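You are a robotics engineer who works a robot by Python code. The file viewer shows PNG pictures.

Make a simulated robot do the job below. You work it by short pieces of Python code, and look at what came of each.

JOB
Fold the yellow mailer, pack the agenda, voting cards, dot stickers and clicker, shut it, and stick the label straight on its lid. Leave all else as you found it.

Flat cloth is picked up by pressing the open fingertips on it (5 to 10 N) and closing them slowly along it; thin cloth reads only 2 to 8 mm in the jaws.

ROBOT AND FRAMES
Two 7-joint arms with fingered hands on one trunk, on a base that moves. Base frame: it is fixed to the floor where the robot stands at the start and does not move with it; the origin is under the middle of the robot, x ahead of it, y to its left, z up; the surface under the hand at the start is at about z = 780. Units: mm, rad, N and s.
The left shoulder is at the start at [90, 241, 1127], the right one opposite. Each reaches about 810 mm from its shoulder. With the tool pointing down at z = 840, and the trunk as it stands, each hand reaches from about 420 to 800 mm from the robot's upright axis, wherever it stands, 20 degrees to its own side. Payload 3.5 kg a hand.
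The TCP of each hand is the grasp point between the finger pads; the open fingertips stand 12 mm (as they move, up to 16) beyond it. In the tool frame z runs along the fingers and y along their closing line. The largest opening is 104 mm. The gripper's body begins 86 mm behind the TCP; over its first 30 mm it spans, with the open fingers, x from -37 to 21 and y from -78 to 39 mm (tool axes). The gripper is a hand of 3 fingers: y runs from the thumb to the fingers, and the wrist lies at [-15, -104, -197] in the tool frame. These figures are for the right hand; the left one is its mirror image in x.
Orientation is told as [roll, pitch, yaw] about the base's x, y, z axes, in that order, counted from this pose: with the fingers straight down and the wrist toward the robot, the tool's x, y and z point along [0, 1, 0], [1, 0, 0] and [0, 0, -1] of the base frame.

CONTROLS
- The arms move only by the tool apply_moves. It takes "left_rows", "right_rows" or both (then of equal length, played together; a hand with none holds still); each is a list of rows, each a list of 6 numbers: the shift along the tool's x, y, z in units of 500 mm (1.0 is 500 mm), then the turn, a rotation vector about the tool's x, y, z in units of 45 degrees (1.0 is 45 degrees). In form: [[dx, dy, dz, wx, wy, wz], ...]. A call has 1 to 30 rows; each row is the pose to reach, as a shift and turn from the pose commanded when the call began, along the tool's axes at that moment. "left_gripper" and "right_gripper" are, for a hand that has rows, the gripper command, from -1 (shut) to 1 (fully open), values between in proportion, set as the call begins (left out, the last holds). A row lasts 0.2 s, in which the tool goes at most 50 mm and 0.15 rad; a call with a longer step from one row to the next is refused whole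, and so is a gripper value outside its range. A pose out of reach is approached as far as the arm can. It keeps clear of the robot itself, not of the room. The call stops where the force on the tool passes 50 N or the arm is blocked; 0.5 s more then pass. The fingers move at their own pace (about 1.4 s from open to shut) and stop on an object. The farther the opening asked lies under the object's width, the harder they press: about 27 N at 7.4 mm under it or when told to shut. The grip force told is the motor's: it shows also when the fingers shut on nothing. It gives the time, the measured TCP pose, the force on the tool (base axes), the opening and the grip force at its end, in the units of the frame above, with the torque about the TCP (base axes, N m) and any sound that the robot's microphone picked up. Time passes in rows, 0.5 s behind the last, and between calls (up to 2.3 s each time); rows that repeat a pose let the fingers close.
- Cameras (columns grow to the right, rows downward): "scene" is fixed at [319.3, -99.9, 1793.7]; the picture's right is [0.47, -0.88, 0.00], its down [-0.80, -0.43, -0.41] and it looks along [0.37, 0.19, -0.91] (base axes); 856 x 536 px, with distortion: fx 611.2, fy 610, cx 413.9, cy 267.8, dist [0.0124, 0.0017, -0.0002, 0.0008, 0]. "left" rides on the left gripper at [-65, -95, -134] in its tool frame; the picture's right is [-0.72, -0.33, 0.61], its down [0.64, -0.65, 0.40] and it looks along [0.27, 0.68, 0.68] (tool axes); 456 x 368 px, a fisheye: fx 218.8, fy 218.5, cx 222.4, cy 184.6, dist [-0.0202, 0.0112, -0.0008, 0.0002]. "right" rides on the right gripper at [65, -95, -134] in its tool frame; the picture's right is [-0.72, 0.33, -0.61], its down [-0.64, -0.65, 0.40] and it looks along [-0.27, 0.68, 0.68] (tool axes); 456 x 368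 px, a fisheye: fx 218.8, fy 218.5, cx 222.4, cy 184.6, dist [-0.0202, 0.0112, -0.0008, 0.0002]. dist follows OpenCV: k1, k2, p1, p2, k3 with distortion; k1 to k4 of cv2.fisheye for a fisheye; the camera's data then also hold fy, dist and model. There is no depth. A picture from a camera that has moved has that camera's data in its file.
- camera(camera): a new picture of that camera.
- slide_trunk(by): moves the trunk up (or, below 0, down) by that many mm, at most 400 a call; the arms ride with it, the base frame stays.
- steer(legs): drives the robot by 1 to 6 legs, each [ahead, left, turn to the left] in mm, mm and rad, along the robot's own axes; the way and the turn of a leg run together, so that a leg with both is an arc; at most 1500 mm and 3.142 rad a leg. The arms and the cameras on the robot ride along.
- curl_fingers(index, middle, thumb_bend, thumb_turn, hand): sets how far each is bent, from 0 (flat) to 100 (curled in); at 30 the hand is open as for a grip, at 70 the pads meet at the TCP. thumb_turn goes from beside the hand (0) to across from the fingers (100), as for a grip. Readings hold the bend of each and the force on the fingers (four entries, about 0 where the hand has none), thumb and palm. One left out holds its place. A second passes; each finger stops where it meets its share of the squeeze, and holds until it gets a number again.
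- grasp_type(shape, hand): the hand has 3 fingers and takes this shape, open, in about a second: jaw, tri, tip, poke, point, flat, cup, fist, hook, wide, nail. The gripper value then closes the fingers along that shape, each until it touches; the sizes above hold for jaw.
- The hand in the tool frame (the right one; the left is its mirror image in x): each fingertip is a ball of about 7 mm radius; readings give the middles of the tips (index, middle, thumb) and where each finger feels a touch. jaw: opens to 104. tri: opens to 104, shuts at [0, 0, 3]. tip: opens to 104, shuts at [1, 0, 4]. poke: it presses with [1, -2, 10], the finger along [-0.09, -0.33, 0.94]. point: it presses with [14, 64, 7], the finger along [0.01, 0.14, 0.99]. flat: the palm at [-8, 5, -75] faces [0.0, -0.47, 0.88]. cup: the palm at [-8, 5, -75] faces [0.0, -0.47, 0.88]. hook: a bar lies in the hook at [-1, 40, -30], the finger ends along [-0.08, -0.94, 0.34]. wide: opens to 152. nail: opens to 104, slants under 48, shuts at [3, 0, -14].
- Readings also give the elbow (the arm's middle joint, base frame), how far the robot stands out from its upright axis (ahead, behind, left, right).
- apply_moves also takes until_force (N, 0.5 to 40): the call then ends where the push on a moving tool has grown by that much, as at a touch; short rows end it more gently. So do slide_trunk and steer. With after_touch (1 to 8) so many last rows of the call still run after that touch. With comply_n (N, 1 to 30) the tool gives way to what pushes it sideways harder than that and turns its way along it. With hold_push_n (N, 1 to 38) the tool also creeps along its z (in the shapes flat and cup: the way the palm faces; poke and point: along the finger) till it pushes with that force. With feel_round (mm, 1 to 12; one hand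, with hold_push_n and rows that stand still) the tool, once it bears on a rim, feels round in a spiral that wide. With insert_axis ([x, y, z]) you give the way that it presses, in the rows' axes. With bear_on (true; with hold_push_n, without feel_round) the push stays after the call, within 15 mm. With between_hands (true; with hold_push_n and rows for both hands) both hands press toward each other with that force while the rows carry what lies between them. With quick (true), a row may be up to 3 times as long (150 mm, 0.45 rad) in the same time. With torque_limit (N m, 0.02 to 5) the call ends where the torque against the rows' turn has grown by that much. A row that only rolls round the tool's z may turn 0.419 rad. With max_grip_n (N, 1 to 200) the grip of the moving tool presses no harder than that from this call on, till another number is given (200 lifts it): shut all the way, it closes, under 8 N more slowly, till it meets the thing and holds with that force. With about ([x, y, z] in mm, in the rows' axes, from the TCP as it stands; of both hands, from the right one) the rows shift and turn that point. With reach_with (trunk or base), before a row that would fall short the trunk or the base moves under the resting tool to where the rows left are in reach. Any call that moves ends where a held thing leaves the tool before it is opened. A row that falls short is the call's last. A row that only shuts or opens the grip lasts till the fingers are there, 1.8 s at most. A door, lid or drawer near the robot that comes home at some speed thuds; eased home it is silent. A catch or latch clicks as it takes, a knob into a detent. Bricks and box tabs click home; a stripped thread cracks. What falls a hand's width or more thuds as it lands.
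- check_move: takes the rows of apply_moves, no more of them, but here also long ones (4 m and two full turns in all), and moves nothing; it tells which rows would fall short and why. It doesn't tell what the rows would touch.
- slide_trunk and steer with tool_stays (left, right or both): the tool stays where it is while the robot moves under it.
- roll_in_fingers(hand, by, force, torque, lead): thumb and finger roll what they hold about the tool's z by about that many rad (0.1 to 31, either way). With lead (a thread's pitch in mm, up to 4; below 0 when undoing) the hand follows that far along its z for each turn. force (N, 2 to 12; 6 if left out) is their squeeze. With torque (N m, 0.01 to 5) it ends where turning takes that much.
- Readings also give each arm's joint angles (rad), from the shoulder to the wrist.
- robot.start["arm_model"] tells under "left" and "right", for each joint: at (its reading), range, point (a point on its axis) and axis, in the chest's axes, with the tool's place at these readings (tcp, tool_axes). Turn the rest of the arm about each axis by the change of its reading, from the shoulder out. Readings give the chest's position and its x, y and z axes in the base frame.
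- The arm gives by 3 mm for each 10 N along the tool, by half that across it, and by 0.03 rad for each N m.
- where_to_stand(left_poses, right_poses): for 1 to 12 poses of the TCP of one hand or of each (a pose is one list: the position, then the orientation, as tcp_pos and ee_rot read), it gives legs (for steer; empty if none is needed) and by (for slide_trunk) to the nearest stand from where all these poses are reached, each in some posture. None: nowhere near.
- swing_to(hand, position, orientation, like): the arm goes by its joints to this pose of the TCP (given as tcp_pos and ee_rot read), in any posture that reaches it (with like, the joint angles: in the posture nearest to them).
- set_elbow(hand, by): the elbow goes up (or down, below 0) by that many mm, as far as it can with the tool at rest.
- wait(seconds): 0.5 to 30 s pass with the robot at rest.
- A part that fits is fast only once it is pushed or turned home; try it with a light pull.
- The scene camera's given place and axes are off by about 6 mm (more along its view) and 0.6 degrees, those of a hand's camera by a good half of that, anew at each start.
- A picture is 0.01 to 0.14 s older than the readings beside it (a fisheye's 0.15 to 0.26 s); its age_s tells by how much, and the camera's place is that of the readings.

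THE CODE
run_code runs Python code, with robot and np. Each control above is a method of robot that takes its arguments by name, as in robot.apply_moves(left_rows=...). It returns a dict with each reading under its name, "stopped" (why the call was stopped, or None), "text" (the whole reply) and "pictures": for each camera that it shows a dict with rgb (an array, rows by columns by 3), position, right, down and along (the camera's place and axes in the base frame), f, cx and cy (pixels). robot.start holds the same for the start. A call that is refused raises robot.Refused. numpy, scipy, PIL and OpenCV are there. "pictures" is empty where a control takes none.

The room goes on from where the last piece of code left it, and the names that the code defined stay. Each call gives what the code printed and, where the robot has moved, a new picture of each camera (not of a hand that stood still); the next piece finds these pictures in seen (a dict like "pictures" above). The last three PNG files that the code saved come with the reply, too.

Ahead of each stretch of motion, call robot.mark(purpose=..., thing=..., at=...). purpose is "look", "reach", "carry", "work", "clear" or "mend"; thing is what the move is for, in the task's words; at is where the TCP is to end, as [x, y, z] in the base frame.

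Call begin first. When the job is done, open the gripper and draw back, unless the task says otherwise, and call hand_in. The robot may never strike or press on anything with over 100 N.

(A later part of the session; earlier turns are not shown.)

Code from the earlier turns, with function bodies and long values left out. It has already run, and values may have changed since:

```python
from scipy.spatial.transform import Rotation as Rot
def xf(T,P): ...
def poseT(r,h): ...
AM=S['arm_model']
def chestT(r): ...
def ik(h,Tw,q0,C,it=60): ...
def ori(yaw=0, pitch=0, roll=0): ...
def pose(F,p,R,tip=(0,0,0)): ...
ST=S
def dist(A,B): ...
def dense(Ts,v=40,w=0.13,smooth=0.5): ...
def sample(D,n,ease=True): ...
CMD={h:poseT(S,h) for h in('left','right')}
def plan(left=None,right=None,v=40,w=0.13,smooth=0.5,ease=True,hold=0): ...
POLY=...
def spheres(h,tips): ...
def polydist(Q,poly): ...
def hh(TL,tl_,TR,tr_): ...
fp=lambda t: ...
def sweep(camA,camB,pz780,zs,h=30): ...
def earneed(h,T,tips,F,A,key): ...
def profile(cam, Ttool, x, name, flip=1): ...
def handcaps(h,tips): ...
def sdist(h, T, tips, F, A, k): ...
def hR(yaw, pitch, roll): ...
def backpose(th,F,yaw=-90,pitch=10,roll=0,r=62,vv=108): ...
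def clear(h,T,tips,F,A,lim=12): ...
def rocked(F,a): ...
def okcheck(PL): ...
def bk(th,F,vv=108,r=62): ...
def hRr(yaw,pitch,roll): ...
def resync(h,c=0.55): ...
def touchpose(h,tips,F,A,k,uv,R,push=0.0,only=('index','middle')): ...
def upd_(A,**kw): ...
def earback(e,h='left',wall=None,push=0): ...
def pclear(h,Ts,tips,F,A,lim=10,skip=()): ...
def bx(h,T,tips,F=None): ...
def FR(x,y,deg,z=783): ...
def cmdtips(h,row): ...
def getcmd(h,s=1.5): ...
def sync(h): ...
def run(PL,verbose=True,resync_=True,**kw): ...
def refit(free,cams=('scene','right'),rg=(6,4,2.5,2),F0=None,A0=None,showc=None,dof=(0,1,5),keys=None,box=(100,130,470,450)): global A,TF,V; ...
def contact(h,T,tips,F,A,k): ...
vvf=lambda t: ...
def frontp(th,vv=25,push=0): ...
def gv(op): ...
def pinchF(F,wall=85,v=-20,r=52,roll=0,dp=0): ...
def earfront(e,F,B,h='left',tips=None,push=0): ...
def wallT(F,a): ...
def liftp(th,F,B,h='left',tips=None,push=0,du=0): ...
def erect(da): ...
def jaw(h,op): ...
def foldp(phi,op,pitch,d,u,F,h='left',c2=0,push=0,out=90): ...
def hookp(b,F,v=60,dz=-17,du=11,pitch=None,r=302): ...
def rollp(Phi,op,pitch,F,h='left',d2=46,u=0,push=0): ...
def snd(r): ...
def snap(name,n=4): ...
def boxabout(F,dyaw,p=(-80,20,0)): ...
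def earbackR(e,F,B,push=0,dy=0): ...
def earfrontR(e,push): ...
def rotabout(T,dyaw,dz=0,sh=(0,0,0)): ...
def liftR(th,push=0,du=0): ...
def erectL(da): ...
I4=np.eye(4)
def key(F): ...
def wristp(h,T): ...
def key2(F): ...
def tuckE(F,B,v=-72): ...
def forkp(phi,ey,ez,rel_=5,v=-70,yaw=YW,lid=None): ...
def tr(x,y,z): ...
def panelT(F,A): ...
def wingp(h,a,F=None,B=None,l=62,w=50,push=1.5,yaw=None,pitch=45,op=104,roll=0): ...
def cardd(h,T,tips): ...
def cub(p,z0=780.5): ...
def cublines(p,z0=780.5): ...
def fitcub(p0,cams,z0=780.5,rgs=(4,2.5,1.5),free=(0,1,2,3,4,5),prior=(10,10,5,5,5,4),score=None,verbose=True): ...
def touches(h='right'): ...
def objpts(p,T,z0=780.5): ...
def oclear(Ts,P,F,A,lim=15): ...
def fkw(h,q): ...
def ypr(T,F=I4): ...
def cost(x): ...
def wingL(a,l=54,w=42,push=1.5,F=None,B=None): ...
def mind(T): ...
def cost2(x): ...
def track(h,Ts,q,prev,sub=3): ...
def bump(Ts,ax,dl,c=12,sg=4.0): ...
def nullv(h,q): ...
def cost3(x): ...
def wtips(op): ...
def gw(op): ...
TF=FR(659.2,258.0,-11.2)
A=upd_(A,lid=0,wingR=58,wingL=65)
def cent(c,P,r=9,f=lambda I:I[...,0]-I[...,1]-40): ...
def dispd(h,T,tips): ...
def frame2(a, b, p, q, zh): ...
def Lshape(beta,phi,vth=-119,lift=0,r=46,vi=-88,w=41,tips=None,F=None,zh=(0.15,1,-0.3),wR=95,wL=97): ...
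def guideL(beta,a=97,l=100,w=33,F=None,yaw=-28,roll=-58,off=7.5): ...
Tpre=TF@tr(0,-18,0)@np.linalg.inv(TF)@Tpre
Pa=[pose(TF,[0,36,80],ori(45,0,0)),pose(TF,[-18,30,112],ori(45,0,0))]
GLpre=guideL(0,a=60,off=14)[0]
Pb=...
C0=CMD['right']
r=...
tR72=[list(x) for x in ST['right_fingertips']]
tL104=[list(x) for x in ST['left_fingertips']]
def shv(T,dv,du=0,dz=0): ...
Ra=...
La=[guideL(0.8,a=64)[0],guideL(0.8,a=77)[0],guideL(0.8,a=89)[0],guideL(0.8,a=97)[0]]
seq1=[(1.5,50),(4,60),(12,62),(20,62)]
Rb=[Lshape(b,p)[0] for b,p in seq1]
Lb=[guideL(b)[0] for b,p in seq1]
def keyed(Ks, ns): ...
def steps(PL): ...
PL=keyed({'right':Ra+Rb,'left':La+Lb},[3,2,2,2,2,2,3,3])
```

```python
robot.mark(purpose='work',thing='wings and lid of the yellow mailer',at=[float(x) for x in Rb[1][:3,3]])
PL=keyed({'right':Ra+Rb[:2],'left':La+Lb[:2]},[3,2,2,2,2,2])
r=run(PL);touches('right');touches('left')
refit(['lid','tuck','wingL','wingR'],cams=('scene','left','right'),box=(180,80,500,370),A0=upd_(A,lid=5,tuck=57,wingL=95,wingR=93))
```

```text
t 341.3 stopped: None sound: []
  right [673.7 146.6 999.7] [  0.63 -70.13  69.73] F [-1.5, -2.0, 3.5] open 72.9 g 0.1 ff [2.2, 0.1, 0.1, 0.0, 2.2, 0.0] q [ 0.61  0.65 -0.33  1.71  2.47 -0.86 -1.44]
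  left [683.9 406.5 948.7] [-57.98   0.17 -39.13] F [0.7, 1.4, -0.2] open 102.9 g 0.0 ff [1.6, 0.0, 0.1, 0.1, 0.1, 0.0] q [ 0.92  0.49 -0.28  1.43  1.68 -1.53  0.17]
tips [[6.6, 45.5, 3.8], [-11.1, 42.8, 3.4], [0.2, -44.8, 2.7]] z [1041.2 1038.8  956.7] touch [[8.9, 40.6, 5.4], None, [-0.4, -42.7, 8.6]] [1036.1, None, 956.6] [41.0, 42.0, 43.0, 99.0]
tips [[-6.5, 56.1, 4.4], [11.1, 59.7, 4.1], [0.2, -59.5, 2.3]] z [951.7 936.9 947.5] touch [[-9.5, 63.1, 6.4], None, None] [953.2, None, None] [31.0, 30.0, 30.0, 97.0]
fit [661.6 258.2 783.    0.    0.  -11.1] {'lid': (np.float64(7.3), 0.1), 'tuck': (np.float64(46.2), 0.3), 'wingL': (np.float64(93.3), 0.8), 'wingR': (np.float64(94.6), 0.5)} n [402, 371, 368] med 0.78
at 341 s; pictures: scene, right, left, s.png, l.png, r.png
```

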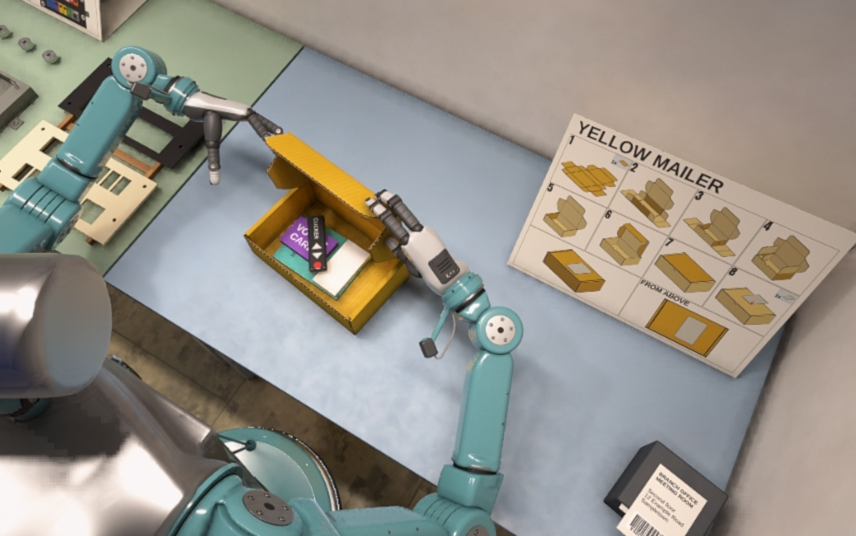

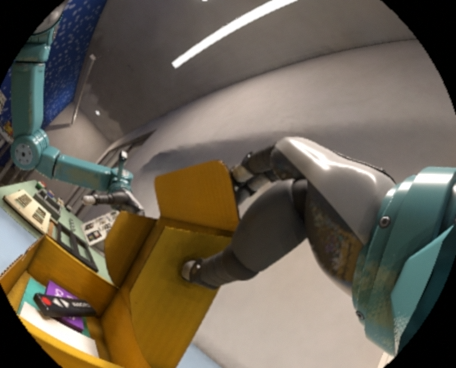

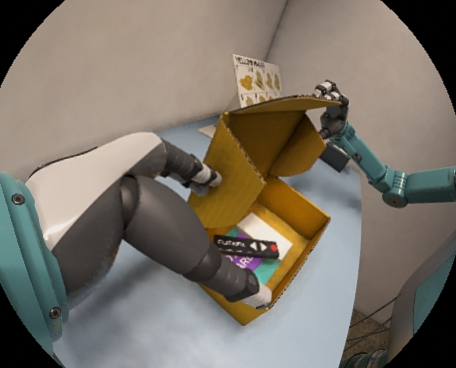

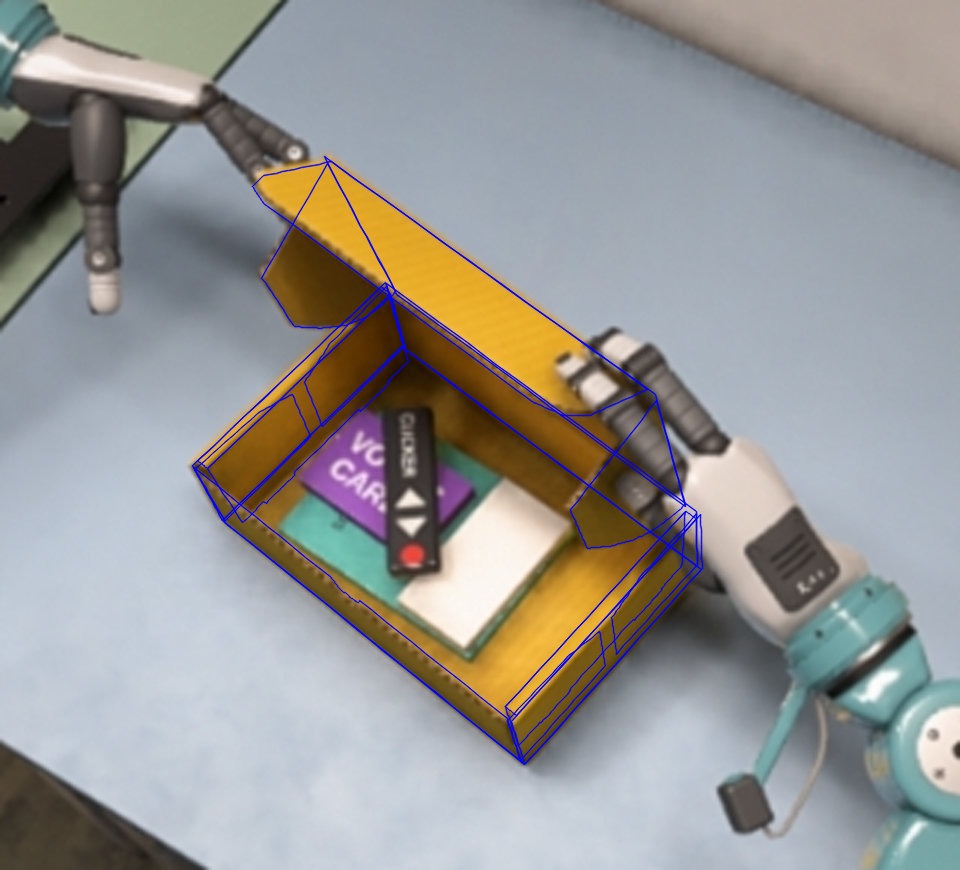

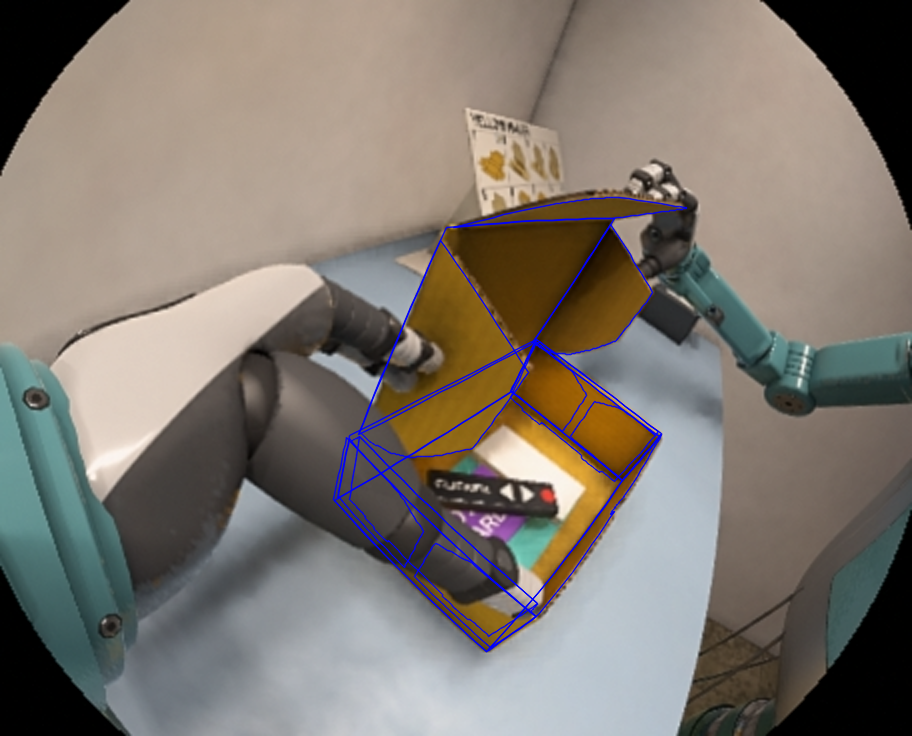

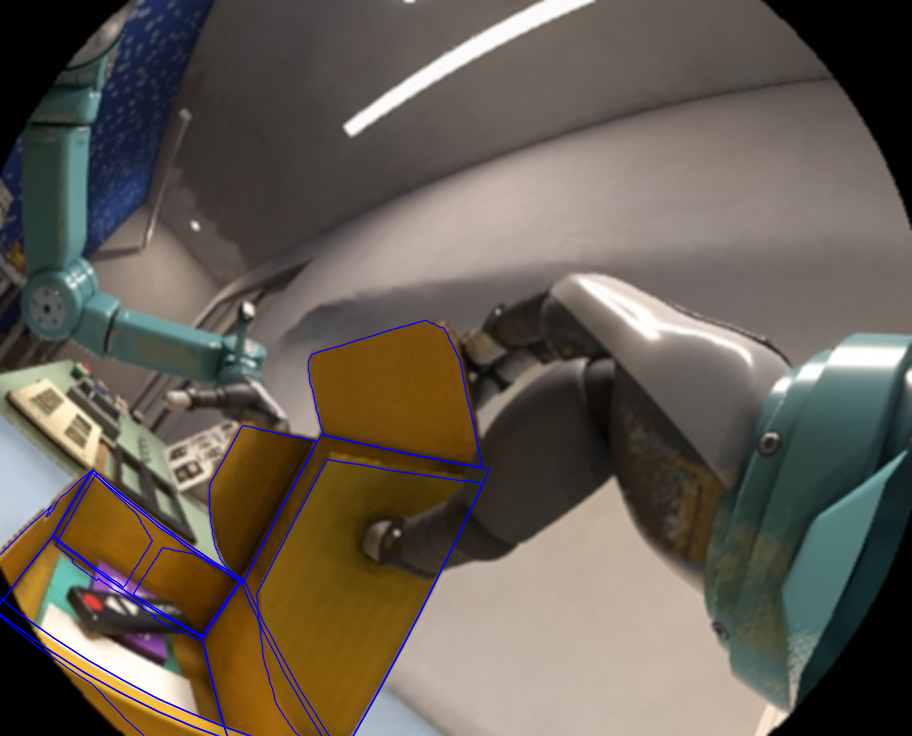

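```python
def inpanel(h,k,F=None,B=None):
    P=panelT(TF if F is None else F,A if B is None else B)[k];return xf(np.linalg.inv(P)@poseT(ST,h),np.array(ST[h+'_fingertips'])).round(1)
print('R tuck',inpanel('right','tuck')-[312,0,0]);print('R wing',inpanel('right','wingR')-[156,-113,0]);print('L wing',inpanel('left','wingL')-[156,113,0])
def lidrot(d,F=None):
    F=TF if F is None else F
    return panelT(F,upd_(A,lid=A['lid']+d))['lid']@np.linalg.inv(panelT(F,A)['lid'])
def swingR(d,T0=None): return lidrot(d)@(CMD['right'] if T0 is None else T0)
def swingL(d,T0=None,tip=None):
    T0=CMD['left'] if T0 is None else T0;p=xf(T0,tL104[0]);q=xf(lidrot(d),p);T=T0.copy();T[:3,3]+=q-p;return T
for d in (6,13,23,38,48):
    B=upd_(A,lid=A['lid']+d,tuck=50)
    print(d,bx('right',swingR(d),tR72),ypr(swingR(d),TF),clear('right',swingR(d),tR72,TF,B,10),bx('left',swingL(d),tL104),clear('left',swingL(d),tL104,TF,B,12))
```

```text
R tuck [[  43.   -87.4   -7.4]
 [  27.7  -91.3  -15.7]
 [  -8.3 -119.7   59.9]]
R wing [[191.1 -27.9  23.4]
 [186.4 -10.8  20.8]
 [107.1 -34.8  -9.5]]
L wing [[101.1  27.6  -5.7]
 [ 85.5  21.5 -12.1]
 [109.6 123.2 -70.4]]
6 [[12.0, -87.0, 249.0], [29.0, -90.0, 250.0], [21.0, -118.0, 167.0]] [98.0, 70.0, -17.0] ['tuck-index -1', 'wingR-thumb -2'] [[29.0, 119.0, 164.0], [38.0, 125.0, 150.0], [-69.0, 177.0, 160.0]] ['wingL-index -1']
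13 [[-9.0, -87.0, 239.0], [7.0, -90.0, 243.0], [10.0, -118.0, 159.0]] [115.0, 68.0, -36.0] ['tuck-index -1', 'wingR-thumb -2'] [[18.0, 119.0, 158.0], [27.0, 125.0, 143.0], [-80.0, 177.0, 153.0]] ['wingL-index -1']
23 [[-37.0, -87.0, 221.0], [-21.0, -90.0, 227.0], [-4.0, -118.0, 145.0]] [133.0, 63.0, -56.0] ['tuck-index -1', 'wingR-thumb -2'] [[4.0, 119.0, 146.0], [13.0, 125.0, 131.0], [-94.0, 177.0, 141.0]] ['wingL-index -1']
38 [[-72.0, -87.0, 186.0], [-58.0, -90.0, 196.0], [-20.0, -118.0, 121.0]] [148.0, 51.0, -74.0] ['tuck-index -1', 'wingR-thumb -2'] [[-12.0, 119.0, 123.0], [-4.0, 125.0, 109.0], [-111.0, 177.0, 119.0]] ['wingL-index -1']
48 [[-89.0, -87.0, 158.0], [-77.0, -90.0, 170.0], [-27.0, -118.0, 103.0]] [153.0, 42.0, -81.0] ['tuck-index -1', 'wingR-thumb -2'] [[-20.0, 119.0, 107.0], [-11.0, 125.0, 92.0], [-118.0, 177.0, 102.0]] ['outL-middle 10', 'topL-middle 9', 'wingL-index -1']
at 341 s; pictures: none, as the robot has not moved
```

```python
Rk=[shv(swingR(d),dv) for d,dv in((3,0.5),(9,0.5),(17,0.5))];Lk=[shv(swingL(d),-2) for d in(5,11,19)]
PL=keyed({'right':Rk,'left':Lk},[2,2,3]);print(steps(PL))
robot.mark(purpose='work',thing='lid of the yellow mailer',at=[float(x) for x in Rk[-1][:3,3]])
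r=run(PL);touches('right');touches('left')
refit(['lid','tuck','wingL','wingR'],cams=('scene','left','right'),box=(180,80,500,370),A0=upd_(A,lid=24,tuck=48,wingL=96,wingR=95))
print('R tuck',inpanel('right','tuck')[0]-[312,0,0],'R wing',inpanel('right','wingR')[2]-[156,-113,0],'L wing',inpanel('left','wingL')[0]-[156,113,0])
```

```text
{'right': [7.89, 0.05], 'left': [5.52, 0.0]}
t 343.2 stopped: None sound: []
  right [633.5 155.9 977.7] [-45.66 -66.52 112.7 ] F [-0.9, -0.8, 4.6] open 70.1 g 0.1 ff [2.6, 0.0, 0.1, 0.1, 1.8, 0.1] q [ 0.44  0.58 -0.22  1.8   2.43 -0.98 -1.74]
  left [655.7 411.7 931.3] [-57.98   0.06 -39.13] F [0.5, 1.3, -0.5] open 101.1 g 0.1 ff [1.7, 0.0, 0.0, 0.1, 0.0, 0.0] q [ 0.8   0.53 -0.25  1.57  1.69 -1.5   0.19]
tips [[5.8, 42.6, 4.2], [-11.1, 42.8, 3.4], [-1.2, -43.0, 2.7]] z [1014.  1019.2  937.9] touch [[8.2, 38.9, 4.4], None, [0.2, -41.1, 8.9]] [1009.8, None, 937.5] [42.0, 42.0, 43.0, 99.0]
tips [[-6.0, 59.2, 2.7], [11.1, 59.7, 4.1], [0.2, -59.5, 2.3]] z [934.9 919.7 930. ] touch [[-9.3, 66.2, 6.6], None, None] [935.6, None, None] [31.0, 30.0, 30.0, 97.0]
fit [660.4 257.3 783.    0.    0.  -11.5] {'lid': (np.float64(23.5), 0.1), 'tuck': (np.float64(51.0), 0.4), 'wingL': (np.float64(95.8), 1.9), 'wingR': (np.float64(96.4), 1.2)} n [419, 318, 376] med 0.78
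R tuck [ 40.8 -85.9  -5.2] R wing [105.8 -34.8  -7.4] L wing [99.4 27.5 -7.9]
at 343 s; pictures: scene, right, left, s.png, l.png, r.png
```

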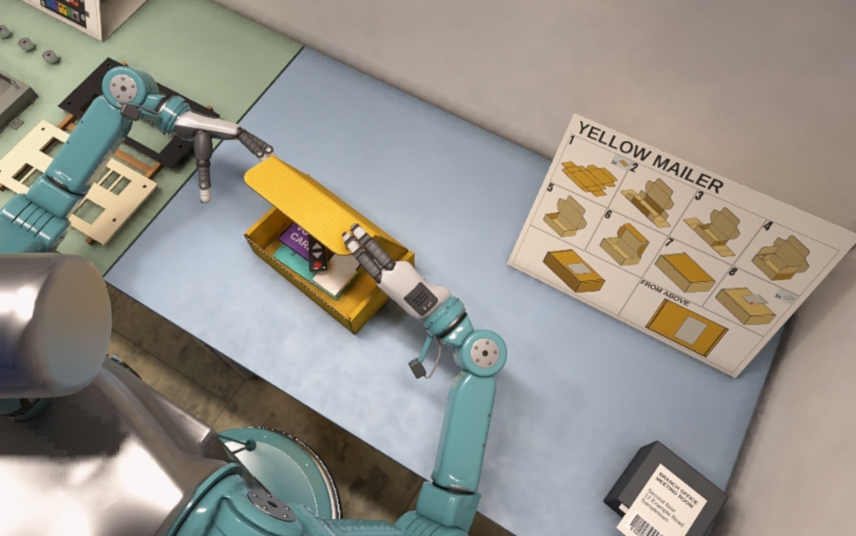

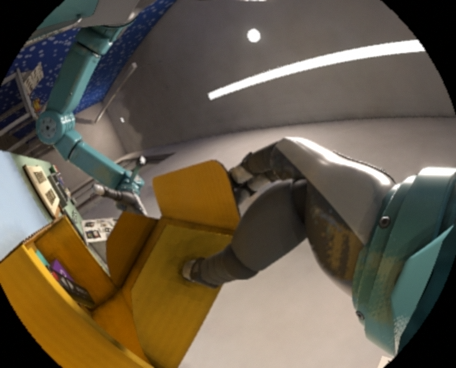

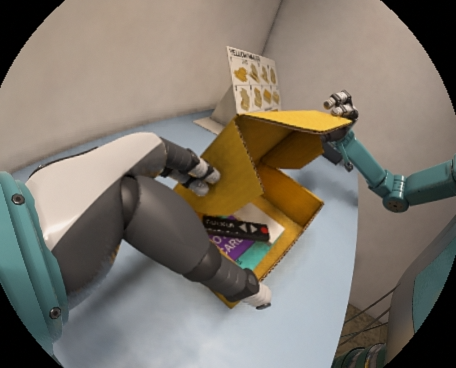

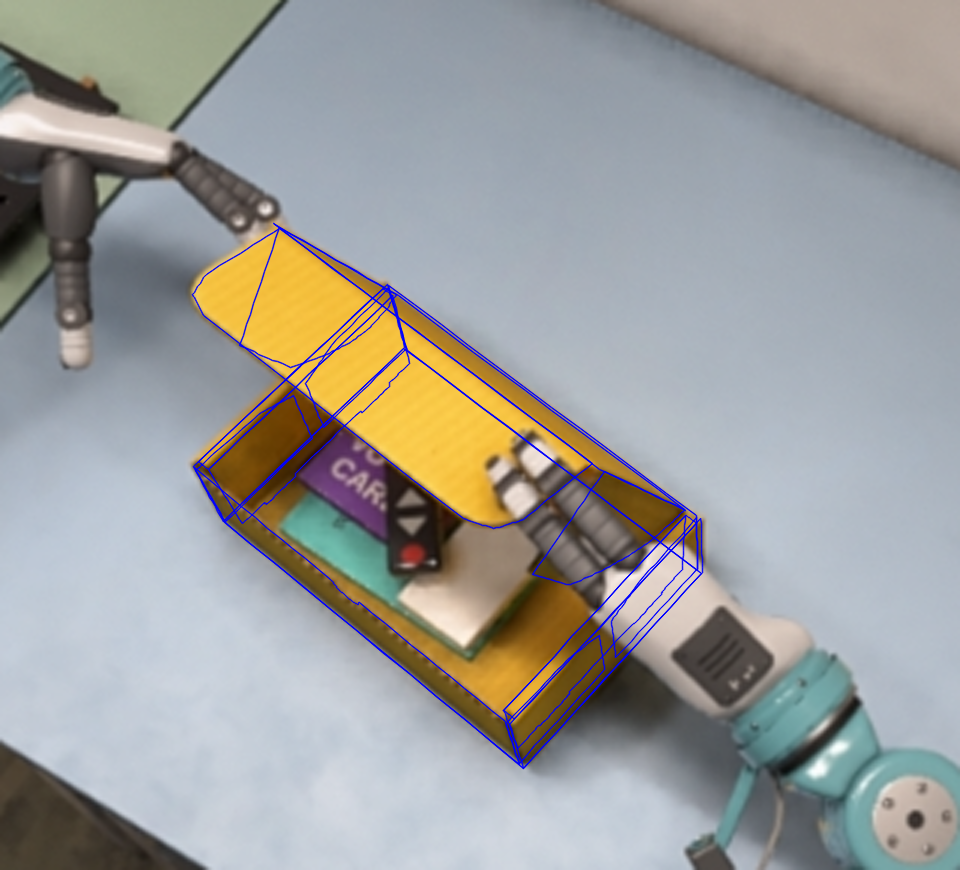

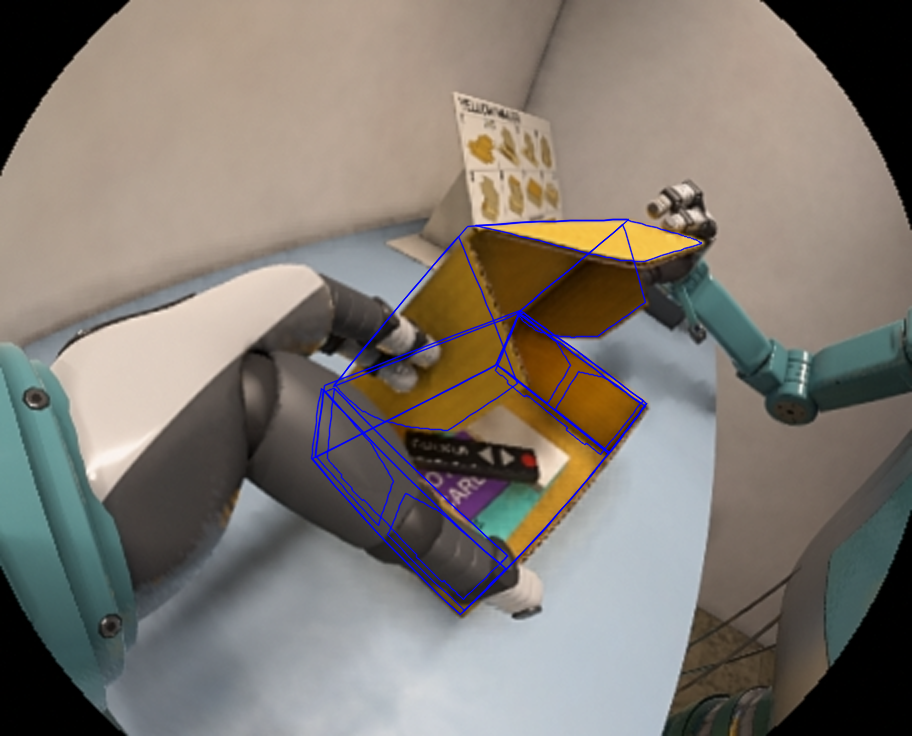

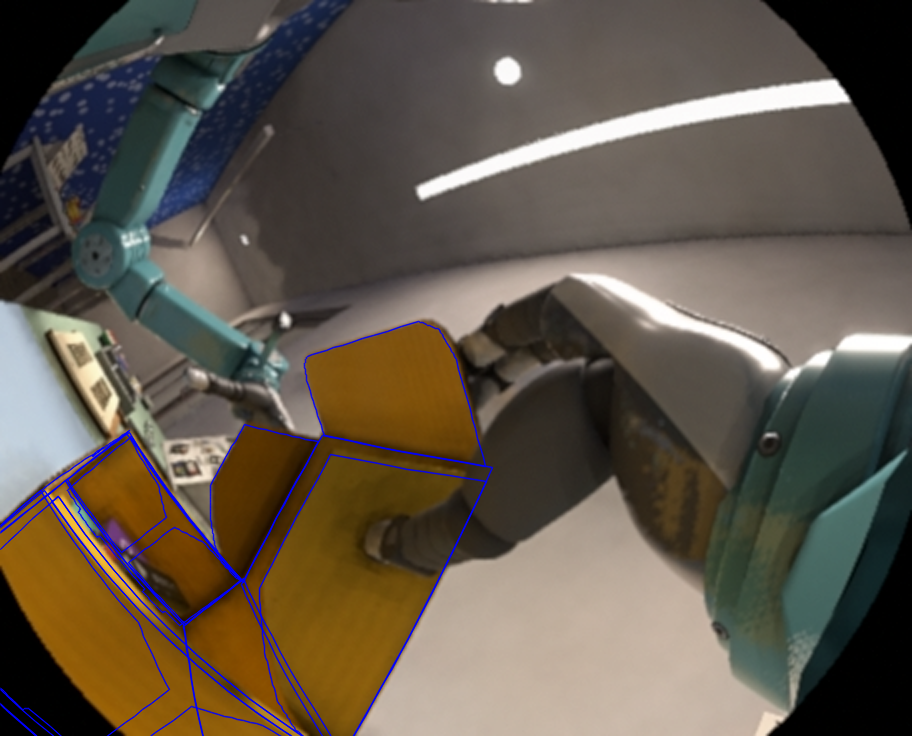

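```python
CH_=chestT(ST)
tR72=[[5.7,43.4,3.3],[-11.1,42.8,3.4],[0.2,-44.8,2.7]]
R55=swingR(55-A['lid']);q55=track('right',[swingR(d) for d in(10,20,31.5)],np.array(ST['right_joint angles']),CMD['right'],4)[-1,:7];print(q55.round(2),bx('right',R55,tR72))
def tuckpt(b,p,r=40,v=-86,off=7.0,F=I4): return xf(panelT(F,upd_(A,lid=b,tuck=p))['tuck'],[312+r,v,-off])
def mind(h,T,tips,B,F=None,skip=()):
    F=TF if F is None else F;P,Rr,N=spheres(h,tips);W=xf(T,P);N=np.array(N);best=(99,'')
    for k,Tp in panelT(F,B).items():
        d=polydist(xf(np.linalg.inv(Tp),W),POLY[k])-Rr
        for kk,nn in skip:
            if kk==k: d=np.where(N==nn,99,d)
        i=d.argmin()
        if d[i]<best[0]: best=(round(float(d[i]),1),k+'-'+N[i])
    d=W[:,2]-780.5-Rr;i=d.argmin()
    if d[i]-15<best[0]: best=(round(float(d[i]-15),1),'table-'+N[i])
    return best
Rb55=(np.linalg.inv(TF)@R55)[:3,:3]
def rpose(b,p,r,rv,v=-86,off=7.0,F=None): return pose(TF if F is None else F,tuckpt(b,p,r,v,off),Rot.from_rotvec(np.radians(rv)).as_matrix()@Rb55,tR72[0])
res=[]
for a in (-30,-20,-10,0,10):
  for b_ in (0,-10,-20,-30):
    for c in (0,-10,-20,-30):
        o=[]
        for b,p,r_ in((55,109,38),(72,104,34)):
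            T=rpose(b,p,r_,(a,b_,c));o.append(mind('right',T,tR72,upd_(A,lid=b,tuck=p,wingR=90,wingL=90),skip=[('tuck','index'),('front','index')]))
        q,ep,er,pts=ik('right',T,q55,CH_)
        res.append((min(o[0][0],o[1][0]),(a,b_,c),o,q.round(2).tolist(),round(ep)))
res.sort(key=lambda x:-x[0])
for x in res[:25]: print(x)
```

```text
[ 0.27  0.48 -0.15  1.77  2.33 -1.28 -2.36] [[-89.0, -86.0, 157.0], [-77.0, -88.0, 169.0], [-26.0, -117.0, 103.0]]
(-4.1, (-30, -30, -30), [(-0.6, 'tuck-middle'), (-4.1, 'tuck-middle')], [-0.09, 0.63, -0.12, 2.31, 1.51, -0.68, -2.36], 0)
(-4.6, (-30, -30, -20), [(-1.1, 'tuck-middle'), (-4.6, 'tuck-middle')], [0.06, 0.68, -0.14, 2.21, 1.67, -0.86, -2.39], 0)
(-4.6, (-20, -30, -10), [(-1.1, 'tuck-middle'), (-4.6, 'tuck-middle')], [0.19, 0.57, -0.12, 1.96, 1.94, -1.15, -2.64], 0)
(-4.8, (-20, -30, 0), [(-1.3, 'tuck-middle'), (-4.8, 'tuck-middle')], [0.35, 0.58, -0.2, 1.82, 1.99, -1.32, -2.62], 0)
(-4.9, (-30, -30, 0), [(-1.6, 'tuck-middle'), (-4.9, 'tuck-middle')], [0.4, 0.68, -0.27, 1.96, 1.86, -1.23, -2.43], 0)
(-4.9, (-30, -30, -10), [(-1.5, 'tuck-middle'), (-4.9, 'tuck-middle')], [0.23, 0.69, -0.19, 2.09, 1.78, -1.04, -2.41], 0)
(-5.1, (-20, -30, -20), [(-0.6, 'tuck-middle'), (-5.1, 'table-cam')], [0.03, 0.53, -0.06, 2.07, 1.89, -0.98, -2.68], 0)
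(-6.6, (-30, -10, -20), [(-6.6, 'tuck-middle'), (-6.5, 'tuck-middle')], [0.09, 0.75, -0.2, 2.19, 1.72, -0.77, -2.07], 0)
(-6.7, (-30, -20, -30), [(-3.2, 'tuck-middle'), (-6.7, 'tuck-middle')], [-0.07, 0.69, -0.15, 2.31, 1.5, -0.62, -2.15], 0)
(-6.8, (-20, -10, -10), [(-6.8, 'tuck-middle'), (-6.4, 'tuck-middle')], [0.18, 0.61, -0.16, 1.93, 2.02, -1.07, -2.37], 0)
(-7.1, (-30, -10, -10), [(-7.1, 'tuck-middle'), (-6.1, 'tuck-middle')], [0.25, 0.73, -0.24, 2.05, 1.86, -0.98, -2.14], 0)
(-7.1, (-20, -10, 0), [(-7.1, 'tuck-middle'), (-6.2, 'tuck-middle')], [0.35, 0.6, -0.24, 1.78, 2.07, -1.26, -2.37], 0)
(-7.2, (-30, 0, -20), [(-7.2, 'tuck-middle'), (-7.2, 'tuck-middle')], [0.11, 0.8, -0.24, 2.19, 1.74, -0.72, -1.9], 0)
(-7.2, (-30, -10, -30), [(-5.9, 'tuck-middle'), (-7.2, 'tuck-middle')], [-0.05, 0.75, -0.19, 2.32, 1.47, -0.56, -1.93], 0)
(-7.3, (-30, -10, 0), [(-7.3, 'tuck-middle'), (-6.2, 'tuck-middle')], [0.41, 0.7, -0.31, 1.89, 1.95, -1.19, -2.18], 0)
(-7.3, (-30, -20, -20), [(-3.9, 'tuck-middle'), (-7.3, 'tuck-middle')], [0.07, 0.71, -0.17, 2.2, 1.7, -0.81, -2.23], 0)
(-7.4, (-30, 0, 0), [(-6.5, 'tuck-middle'), (-7.4, 'tuck-middle')], [0.41, 0.71, -0.33, 1.87, 2.0, -1.16, -2.06], 0)
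(-7.4, (-20, 0, 0), [(-6.6, 'tuck-middle'), (-7.4, 'tuck-middle')], [0.34, 0.61, -0.26, 1.76, 2.11, -1.22, -2.25], 0)
(-7.4, (-20, -20, -10), [(-4.0, 'tuck-middle'), (-7.4, 'tuck-middle')], [0.19, 0.59, -0.14, 1.94, 1.98, -1.11, -2.51], 0)
(-7.6, (-30, -20, -10), [(-4.3, 'tuck-middle'), (-7.6, 'tuck-middle')], [0.24, 0.71, -0.21, 2.07, 1.83, -1.01, -2.28], 0)
(-7.6, (-20, 0, -20), [(-7.6, 'tuck-middle'), (-6.8, 'table-cam')], [0.02, 0.63, -0.14, 2.08, 1.95, -0.82, -2.21], 0)
(-7.6, (-20, -20, 0), [(-4.3, 'tuck-middle'), (-7.6, 'tuck-middle')], [0.35, 0.59, -0.22, 1.8, 2.03, -1.29, -2.5], 0)
(-7.7, (-30, -20, 0), [(-4.4, 'tuck-middle'), (-7.7, 'tuck-middle')], [0.41, 0.69, -0.29, 1.92, 1.91, -1.21, -2.31], 0)
(-8.0, (-30, 0, -30), [(-8.0, 'tuck-middle'), (-6.0, 'tuck-middle')], [-0.02, 0.82, -0.25, 2.32, 1.43, -0.5, -1.68], 0)
(-8.0, (-20, 0, -10), [(-7.0, 'tuck-middle'), (-8.0, 'tuck-middle')], [0.17, 0.63, -0.19, 1.93, 2.05, -1.02, -2.23], 0)
at 343 s; pictures: none, as the robot has not moved
```

```python
res=[]
for a in (-50,-40,-30,-20,-10):
  for b_ in (-30,-40,-50,-60,-70):
    for c in (10,0,-10,-20,-30):
        o=[]
        for b,p,r_ in((55,109,38),(72,104,34)):
            T=rpose(b,p,r_,(a,b_,c));o.append(mind('right',T,tR72,upd_(A,lid=b,tuck=p,wingR=90,wingL=90),skip=[('tuck','index'),('front','index')]))
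        q,ep,er,pts=ik('right',T,q55,CH_)
        res.append((min(o[0][0],o[1][0]),(a,b_,c),o,q.round(2).tolist(),round(ep),bx('right',T,tR72)[2]))
res.sort(key=lambda x:-x[0])
for x in res[:25]: print(x)
```

```text
(7.0, (-20, -70, -30), [(9.7, 'tuck-middle'), (7.0, 'tuck-middle')], [0.83, 1.22, -1.45, 2.15, 0.65, 0.44, -1.94], 0, [-36.0, -152.0, 128.0])
(6.8, (-10, -70, -20), [(9.8, 'tuck-middle'), (6.8, 'table-cam')], [0.1, 0.4, 0.02, 2.17, 1.72, -1.2, -2.98], 38, [-22.0, -142.0, 125.0])
(6.7, (-20, -70, -20), [(9.5, 'tuck-middle'), (6.7, 'tuck-middle')], [0.07, 0.65, -0.15, 2.25, 1.67, -0.88, -2.98], 22, [-26.0, -142.0, 132.0])
(6.5, (-20, -70, -10), [(9.3, 'tuck-middle'), (6.5, 'tuck-middle')], [0.18, 0.44, -0.01, 2.14, 1.65, -1.32, -2.98], 15, [-18.0, -131.0, 135.0])
(6.4, (-30, -70, 10), [(9.0, 'tuck-middle'), (6.4, 'tuck-middle')], [0.49, 0.61, -0.25, 2.04, 1.66, -1.45, -2.89], 0, [-10.0, -103.0, 141.0])
(6.4, (-20, -70, 0), [(9.2, 'tuck-middle'), (6.4, 'tuck-middle')], [0.32, 0.3, 0.05, 2.03, 1.61, -1.64, -2.98], 9, [-12.0, -118.0, 136.0])
(6.3, (-30, -70, -30), [(9.0, 'tuck-middle'), (6.3, 'tuck-middle')], [0.66, 1.25, -1.23, 2.31, 1.15, 0.17, -2.45], 0, [-41.0, -150.0, 136.0])
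(6.3, (-10, -70, -10), [(9.5, 'tuck-middle'), (6.3, 'front-index1')], [0.23, 0.28, 0.1, 2.05, 1.71, -1.52, -2.98], 30, [-14.0, -131.0, 129.0])
(6.2, (-30, -70, 0), [(8.8, 'tuck-middle'), (6.2, 'tuck-middle')], [0.31, 0.58, -0.14, 2.13, 1.61, -1.34, -2.91], 0, [-15.0, -117.0, 141.0])
(6.2, (-30, -70, -20), [(8.9, 'tuck-middle'), (6.2, 'tuck-middle')], [0.02, 0.7, -0.15, 2.29, 1.57, -0.81, -2.98], 3, [-31.0, -140.0, 139.0])
(6.1, (-40, -70, 10), [(8.5, 'tuck-middle'), (6.1, 'tuck-middle')], [0.56, 0.7, -0.37, 2.16, 1.54, -1.37, -2.67], 0, [-14.0, -102.0, 146.0])
(6.1, (-30, -70, -10), [(8.8, 'tuck-middle'), (6.1, 'tuck-middle')], [0.14, 0.51, -0.04, 2.21, 1.55, -1.22, -2.96], 0, [-22.0, -129.0, 140.0])
(5.8, (-40, -70, 0), [(8.2, 'tuck-middle'), (5.8, 'tuck-middle')], [0.38, 0.73, -0.28, 2.26, 1.46, -1.21, -2.67], 0, [-19.0, -115.0, 147.0])
(5.7, (-50, -70, 10), [(7.7, 'tuck-middle'), (5.7, 'tuck-middle')], [0.66, 0.74, -0.49, 2.26, 1.38, -1.38, -2.44], 0, [-17.0, -99.0, 150.0])
(5.6, (-40, -70, -10), [(8.1, 'tuck-middle'), (5.6, 'tuck-middle')], [0.2, 0.71, -0.2, 2.35, 1.36, -1.05, -2.67], 0, [-27.0, -127.0, 146.0])
(5.5, (-40, -70, -20), [(8.0, 'tuck-middle'), (5.5, 'tuck-middle')], [0.02, 0.65, -0.15, 2.41, 1.24, -0.9, -2.7], 0, [-36.0, -137.0, 145.0])
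(5.5, (-40, -70, -30), [(8.1, 'tuck-middle'), (5.5, 'tuck-middle')], [-0.12, 0.65, -0.18, 2.45, 1.09, -0.66, -2.69], 0, [-46.0, -146.0, 143.0])
(5.4, (-20, -70, 10), [(9.2, 'tuck-middle'), (5.4, 'front-index1')], [0.45, 0.38, -0.06, 1.93, 1.66, -1.7, -2.98], 6, [-7.0, -104.0, 137.0])
(5.2, (-50, -70, 0), [(7.3, 'tuck-middle'), (5.2, 'tuck-middle')], [0.49, 0.78, -0.41, 2.37, 1.26, -1.23, -2.4], 0, [-23.0, -111.0, 152.0])
(4.8, (-50, -70, -10), [(7.1, 'tuck-middle'), (4.8, 'tuck-middle')], [0.31, 0.78, -0.34, 2.46, 1.09, -1.09, -2.36], 0, [-31.0, -123.0, 152.0])
(4.6, (-50, -70, -20), [(6.9, 'tuck-middle'), (4.6, 'tuck-middle')], [0.12, 0.71, -0.29, 2.49, 0.92, -0.96, -2.37], 7, [-41.0, -133.0, 152.0])
(4.6, (-20, -60, -30), [(7.7, 'tuck-middle'), (4.6, 'tuck-middle')], [0.87, 1.22, -1.49, 2.15, 0.7, 0.45, -1.81], 0, [-31.0, -154.0, 118.0])
(4.5, (-50, -70, -30), [(6.9, 'tuck-middle'), (4.5, 'tuck-middle')], [-0.07, 0.57, -0.24, 2.49, 0.76, -0.83, -2.46], 17, [-51.0, -142.0, 150.0])
(4.2, (-20, -60, -20), [(7.3, 'tuck-middle'), (4.2, 'tuck-middle')], [0.02, 0.29, 0.1, 2.13, 1.66, -1.28, -2.98], 7, [-21.0, -144.0, 121.0])
(4.1, (-10, -60, -10), [(7.2, 'tuck-middle'), (4.1, 'tuck-middle')], [0.22, 0.26, 0.11, 1.95, 1.77, -1.54, -2.98], 17, [-8.0, -132.0, 116.0])
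at 343 s; pictures: none, as the robot has not moved
```

```python
tL104=[[-6,58.3,3.5],[11.1,59.7,4.1],[0.2,-59.5,2.3]]
def lever(beta,vf=-80,vt=-52,zf=52,uf=89.5,off=10.5,zh=(-0.6,-0.5,-0.6),F=None,tips=None):
    F=TF if F is None else F;tips=tL104 if tips is None else tips;P=panelT(I4,upd_(A,lid=beta))['lid'];p=np.array([uf,vf,zf],float);D=np.linalg.norm(np.array(tips[1])-tips[2])
    a=xf(np.linalg.inv(P),p);l=a[0]+np.sqrt(D**2-(vt-vf)**2-(-off-a[2])**2);q=xf(P,[l,vt,-off])
    return F@frame2(tips[1],tips[2],p,q,zh),l-156
L55=swingL(55-A['lid']);qL55=track('left',[L55],np.array(ST['left_joint angles']),CMD['left'],4)[-1,:7]
shL=xf(CH_,np.array(AM['left']['point'][1]));print(shL)
for zh in((-0.6,-0.3,-0.7),(-0.5,-0.6,-0.6),(-0.35,-0.85,-0.5)):
  for vt in(-60,-35):
    for b in(55,72,90):
        T,l=lever(b,vt=vt,zh=zh);q=track('left',[T],qL55,L55,12)[-1]
        B=upd_(A,lid=b,tuck=109 if b<60 else (104 if b<80 else 90),wingL=90,wingR=90)
        print(zh,vt,b,'l',round(l),bx('left',T,tL104),ypr(T,TF),round(np.linalg.norm(wristp('left',T)-shL)),q.round(2),clear('left',T,tL104,TF,B,6),hh(T,tL104,rpose(min(b,72),B['tuck'],36,(-35,-55,-5)),tR72))
```

```text
[ 252.94  529.17 1123.91]
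(-0.6, -0.3, -0.7) -60 55 l 97 [[90.0, -95.0, 60.0], [90.0, -80.0, 52.0], [7.0, -60.0, 136.0]] [-19.0, -41.0, -31.0] 594 [ 1.6  -0.29 -1.13  0.33  1.47 -1.52  0.43  7.69] ['back-middle 0', 'lid-thumb 0'] ('thumb', 'thumb', 59)
(-0.6, -0.3, -0.7) -60 72 l 100 [[88.0, -95.0, 60.0], [89.0, -80.0, 52.0], [-12.0, -60.0, 113.0]] [-16.0, -27.0, -28.0] 534 [ 1.3  -0.09 -0.85  1.02  1.02 -1.52  0.66  0.04] ['back-index -1', 'lid-thumb 0'] ('thumb', 'thumb', 52)
(-0.6, -0.3, -0.7) -60 90 l 105 [[86.0, -95.0, 60.0], [90.0, -80.0, 52.0], [-25.0, -60.0, 83.0]] [-14.0, -12.0, -27.0] 475 [ 1.08  0.03 -0.83  1.44  0.79 -1.4   0.73  0.01] ['back-index -4', 'lid-index -3'] ('thumb', 'index', 52)
(-0.6, -0.3, -0.7) -35 55 l 90 [[87.0, -94.0, 62.0], [89.0, -80.0, 52.0], [13.0, -35.0, 132.0]] [-35.0, -38.0, -39.0] 609 [ 1.64 -0.28 -1.47  0.22  1.94 -1.5   0.13 17.09] ['back-index -2', 'lid-thumb 0'] ('thumb', 'index', 77)
(-0.6, -0.3, -0.7) -35 72 l 92 [[85.0, -93.0, 62.0], [89.0, -80.0, 52.0], [-5.0, -35.0, 111.0]] [-30.0, -26.0, -35.0] 554 [ 1.33 -0.1  -0.8   0.84  1.17 -1.5   0.34  0.08] ['back-index -4', 'lid-thumb 0'] ('thumb', 'middle', 73)
(-0.6, -0.3, -0.7) -35 90 l 97 [[84.0, -93.0, 62.0], [90.0, -80.0, 52.0], [-17.0, -35.0, 83.0]] [-27.0, -11.0, -34.0] 501 [ 1.1   0.05 -0.76  1.28  1.04 -1.35  0.41  0.01] ['back-index -5', 'lid-index -3'] ('thumb', 'index', 70)
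(-0.5, -0.6, -0.6) -60 55 l 97 [[93.0, -93.0, 63.0], [89.0, -80.0, 52.0], [7.0, -60.0, 136.0]] [-17.0, -40.0, -49.0] 566 [ 1.36 -0.13 -0.74  0.68  1.25 -1.51  0.67  0.01] ['back-middle 0', 'lid-thumb 0'] ('thumb', 'thumb', 59)
(-0.5, -0.6, -0.6) -60 72 l 100 [[91.0, -92.0, 64.0], [89.0, -80.0, 52.0], [-12.0, -60.0, 113.0]] [-15.0, -26.0, -46.0] 516 [ 1.14  0.01 -0.73  1.17  1.1  -1.4   0.76  0.01] ['back-middle 0', 'lid-thumb 0'] ('thumb', 'thumb', 52)
(-0.5, -0.6, -0.6) -60 90 l 105 [[88.0, -91.0, 65.0], [90.0, -80.0, 52.0], [-25.0, -60.0, 83.0]] [-13.0, -10.0, -46.0] 470 [ 0.92  0.08 -0.68  1.47  0.94 -1.22  0.71  0.  ] ['back-index -2', 'lid-index -1'] ('thumb', 'index', 52)
(-0.5, -0.6, -0.6) -35 55 l 90 [[91.0, -92.0, 65.0], [89.0, -80.0, 52.0], [13.0, -35.0, 132.0]] [-33.0, -37.0, -57.0] 596 [ 1.49 -0.23 -0.68  0.23  1.37 -1.53  0.23  8.71] ['back-middle 0', 'lid-thumb 0'] ('thumb', 'index', 77)
(-0.5, -0.6, -0.6) -35 72 l 92 [[89.0, -91.0, 65.0], [89.0, -80.0, 52.0], [-5.0, -35.0, 111.0]] [-28.0, -25.0, -52.0] 550 [ 1.22 -0.04 -0.69  0.88  1.3  -1.43  0.4   0.04] ['back-index -0', 'lid-thumb 0'] ('thumb', 'middle', 73)
(-0.5, -0.6, -0.6) -35 90 l 97 [[86.0, -90.0, 66.0], [89.0, -80.0, 52.0], [-17.0, -35.0, 83.0]] [-26.0, -10.0, -50.0] 508 [ 1.01  0.06 -0.64  1.22  1.21 -1.27  0.36  0.01] ['back-index -3', 'lid-index -1'] ('thumb', 'index', 70)
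(-0.35, -0.85, -0.5) -60 55 l 97 [[96.0, -89.0, 65.0], [89.0, -80.0, 52.0], [7.0, -60.0, 136.0]] [-16.0, -40.0, -65.0] 540 [ 1.15 -0.01 -0.64  0.98  1.3  -1.4   0.87  0.02] ['back-middle 0', 'lid-thumb 0'] ('thumb', 'thumb', 59)
(-0.35, -0.85, -0.5) -60 72 l 100 [[93.0, -89.0, 66.0], [90.0, -80.0, 52.0], [-12.0, -60.0, 113.0]] [-13.0, -26.0, -61.0] 502 [ 0.99  0.06 -0.62  1.27  1.17 -1.27  0.82  0.01] ['back-middle 0', 'lid-thumb 0'] ('thumb', 'thumb', 52)
(-0.35, -0.85, -0.5) -60 90 l 105 [[89.0, -88.0, 67.0], [89.0, -80.0, 52.0], [-25.0, -60.0, 83.0]] [-12.0, -10.0, -60.0] 472 [ 0.81  0.09 -0.58  1.46  1.08 -1.09  0.64  0.  ] ['back-index -1', 'lid-index 0'] ('thumb', 'index', 52)
(-0.35, -0.85, -0.5) -35 55 l 90 [[95.0, -88.0, 66.0], [89.0, -80.0, 52.0], [13.0, -35.0, 132.0]] [-31.0, -37.0, -73.0] 580 [ 1.34 -0.13 -0.6   0.4   1.48 -1.48  0.39  0.13] ['back-middle 0', 'lid-thumb 0'] ('thumb', 'index', 77)
(-0.35, -0.85, -0.5) -35 72 l 92 [[91.0, -88.0, 67.0], [89.0, -80.0, 52.0], [-5.0, -35.0, 111.0]] [-27.0, -24.0, -66.0] 546 [ 1.11  0.   -0.59  0.92  1.41 -1.36  0.44  0.03] ['back-middle 0', 'lid-thumb 0'] ('thumb', 'middle', 73)
(-0.35, -0.85, -0.5) -35 90 l 97 [[88.0, -87.0, 67.0], [90.0, -80.0, 52.0], [-17.0, -35.0, 83.0]] [-25.0, -10.0, -63.0] 517 [ 0.94  0.06 -0.55  1.16  1.36 -1.22  0.31  0.01] ['back-index -2', 'lid-index 0'] ('thumb', 'index', 70)
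at 343 s; pictures: none, as the robot has not moved
```

```python
ds=[3,10,18,26,31.5]
Rk=[swingR(d) for d in ds];Lk=[swingL(d) for d in ds]
PL=keyed({'right':Rk,'left':Lk},[2,2,2,2,3]);print(steps(PL))
robot.mark(purpose='work',thing='lid of the yellow mailer',at=[float(x) for x in Rk[-1][:3,3]])
r=run(PL,until_force=6);touches('right');touches('left')
refit(['lid','tuck','wingL','wingR'],cams=('scene','left','right'),box=(180,80,500,370),A0=upd_(A,lid=55,tuck=51,wingL=94,wingR=95))
print('R tuck',inpanel('right','tuck')[0]-[312,0,0],'R wing',inpanel('right','wingR')[2]-[156,-113,0],'L wing',inpanel('left','wingL')[0]-[156,113,0])
```

```text
{'right': [10.47, 0.07], 'left': [7.24, 0.0]}
t 347.2 stopped: None sound: []
  right [583.9 166.4 914.4] [-80.79 -41.54 141.81] F [-2.0, -2.4, 2.3] open 65.3 g 0.6 ff [2.4, 0.0, 0.1, 0.0, 1.7, 0.0] q [ 0.27  0.48 -0.15  1.77  2.34 -1.27 -2.37]
  left [624.1 418.  882.4] [-58.1    0.17 -39.19] F [0.4, 0.5, -0.1] open 100.5 g 0.0 ff [0.8, 0.0, 0.1, 0.0, 0.0, 0.0] q [ 0.62  0.56 -0.22  1.64  1.69 -1.46  0.11]
tips [[5.3, 40.1, 3.7], [-9.9, 37.5, 3.7], [0.0, -42.3, 3.1]] z [936.6 946.1 886. ] touch [[7.2, 34.3, 4.3], None, [0.3, -38.8, 9.0]] [931.3, None, 887.4] [45.0, 46.0, 44.0, 99.0]
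tips [[-6.0, 48.8, 5.5], [11.1, 59.7, 4.1], [0.2, -59.5, 2.3]] z [884.4 870.6 881.2] touch [[-9.3, 53.7, 10.8], None, None] [884.4, None, None] [37.0, 30.0, 33.0, 97.0]
fit [660.1 258.3 783.    0.    0.  -11.2] {'lid': (np.float64(54.5), 0.1), 'tuck': (np.float64(54.8), 0.5), 'wingL': (np.float64(91.5), 1.6), 'wingR': (np.float64(98.0), 0.4)} n [260, 307, 241] med 0.49
R tuck [ 39.6 -87.1  -4.4] R wing [105.7 -36.4  -8.6] L wing [104.2  37.9  -7.8]
at 347 s; pictures: scene, right, left, s.png, l.png, r.png
```

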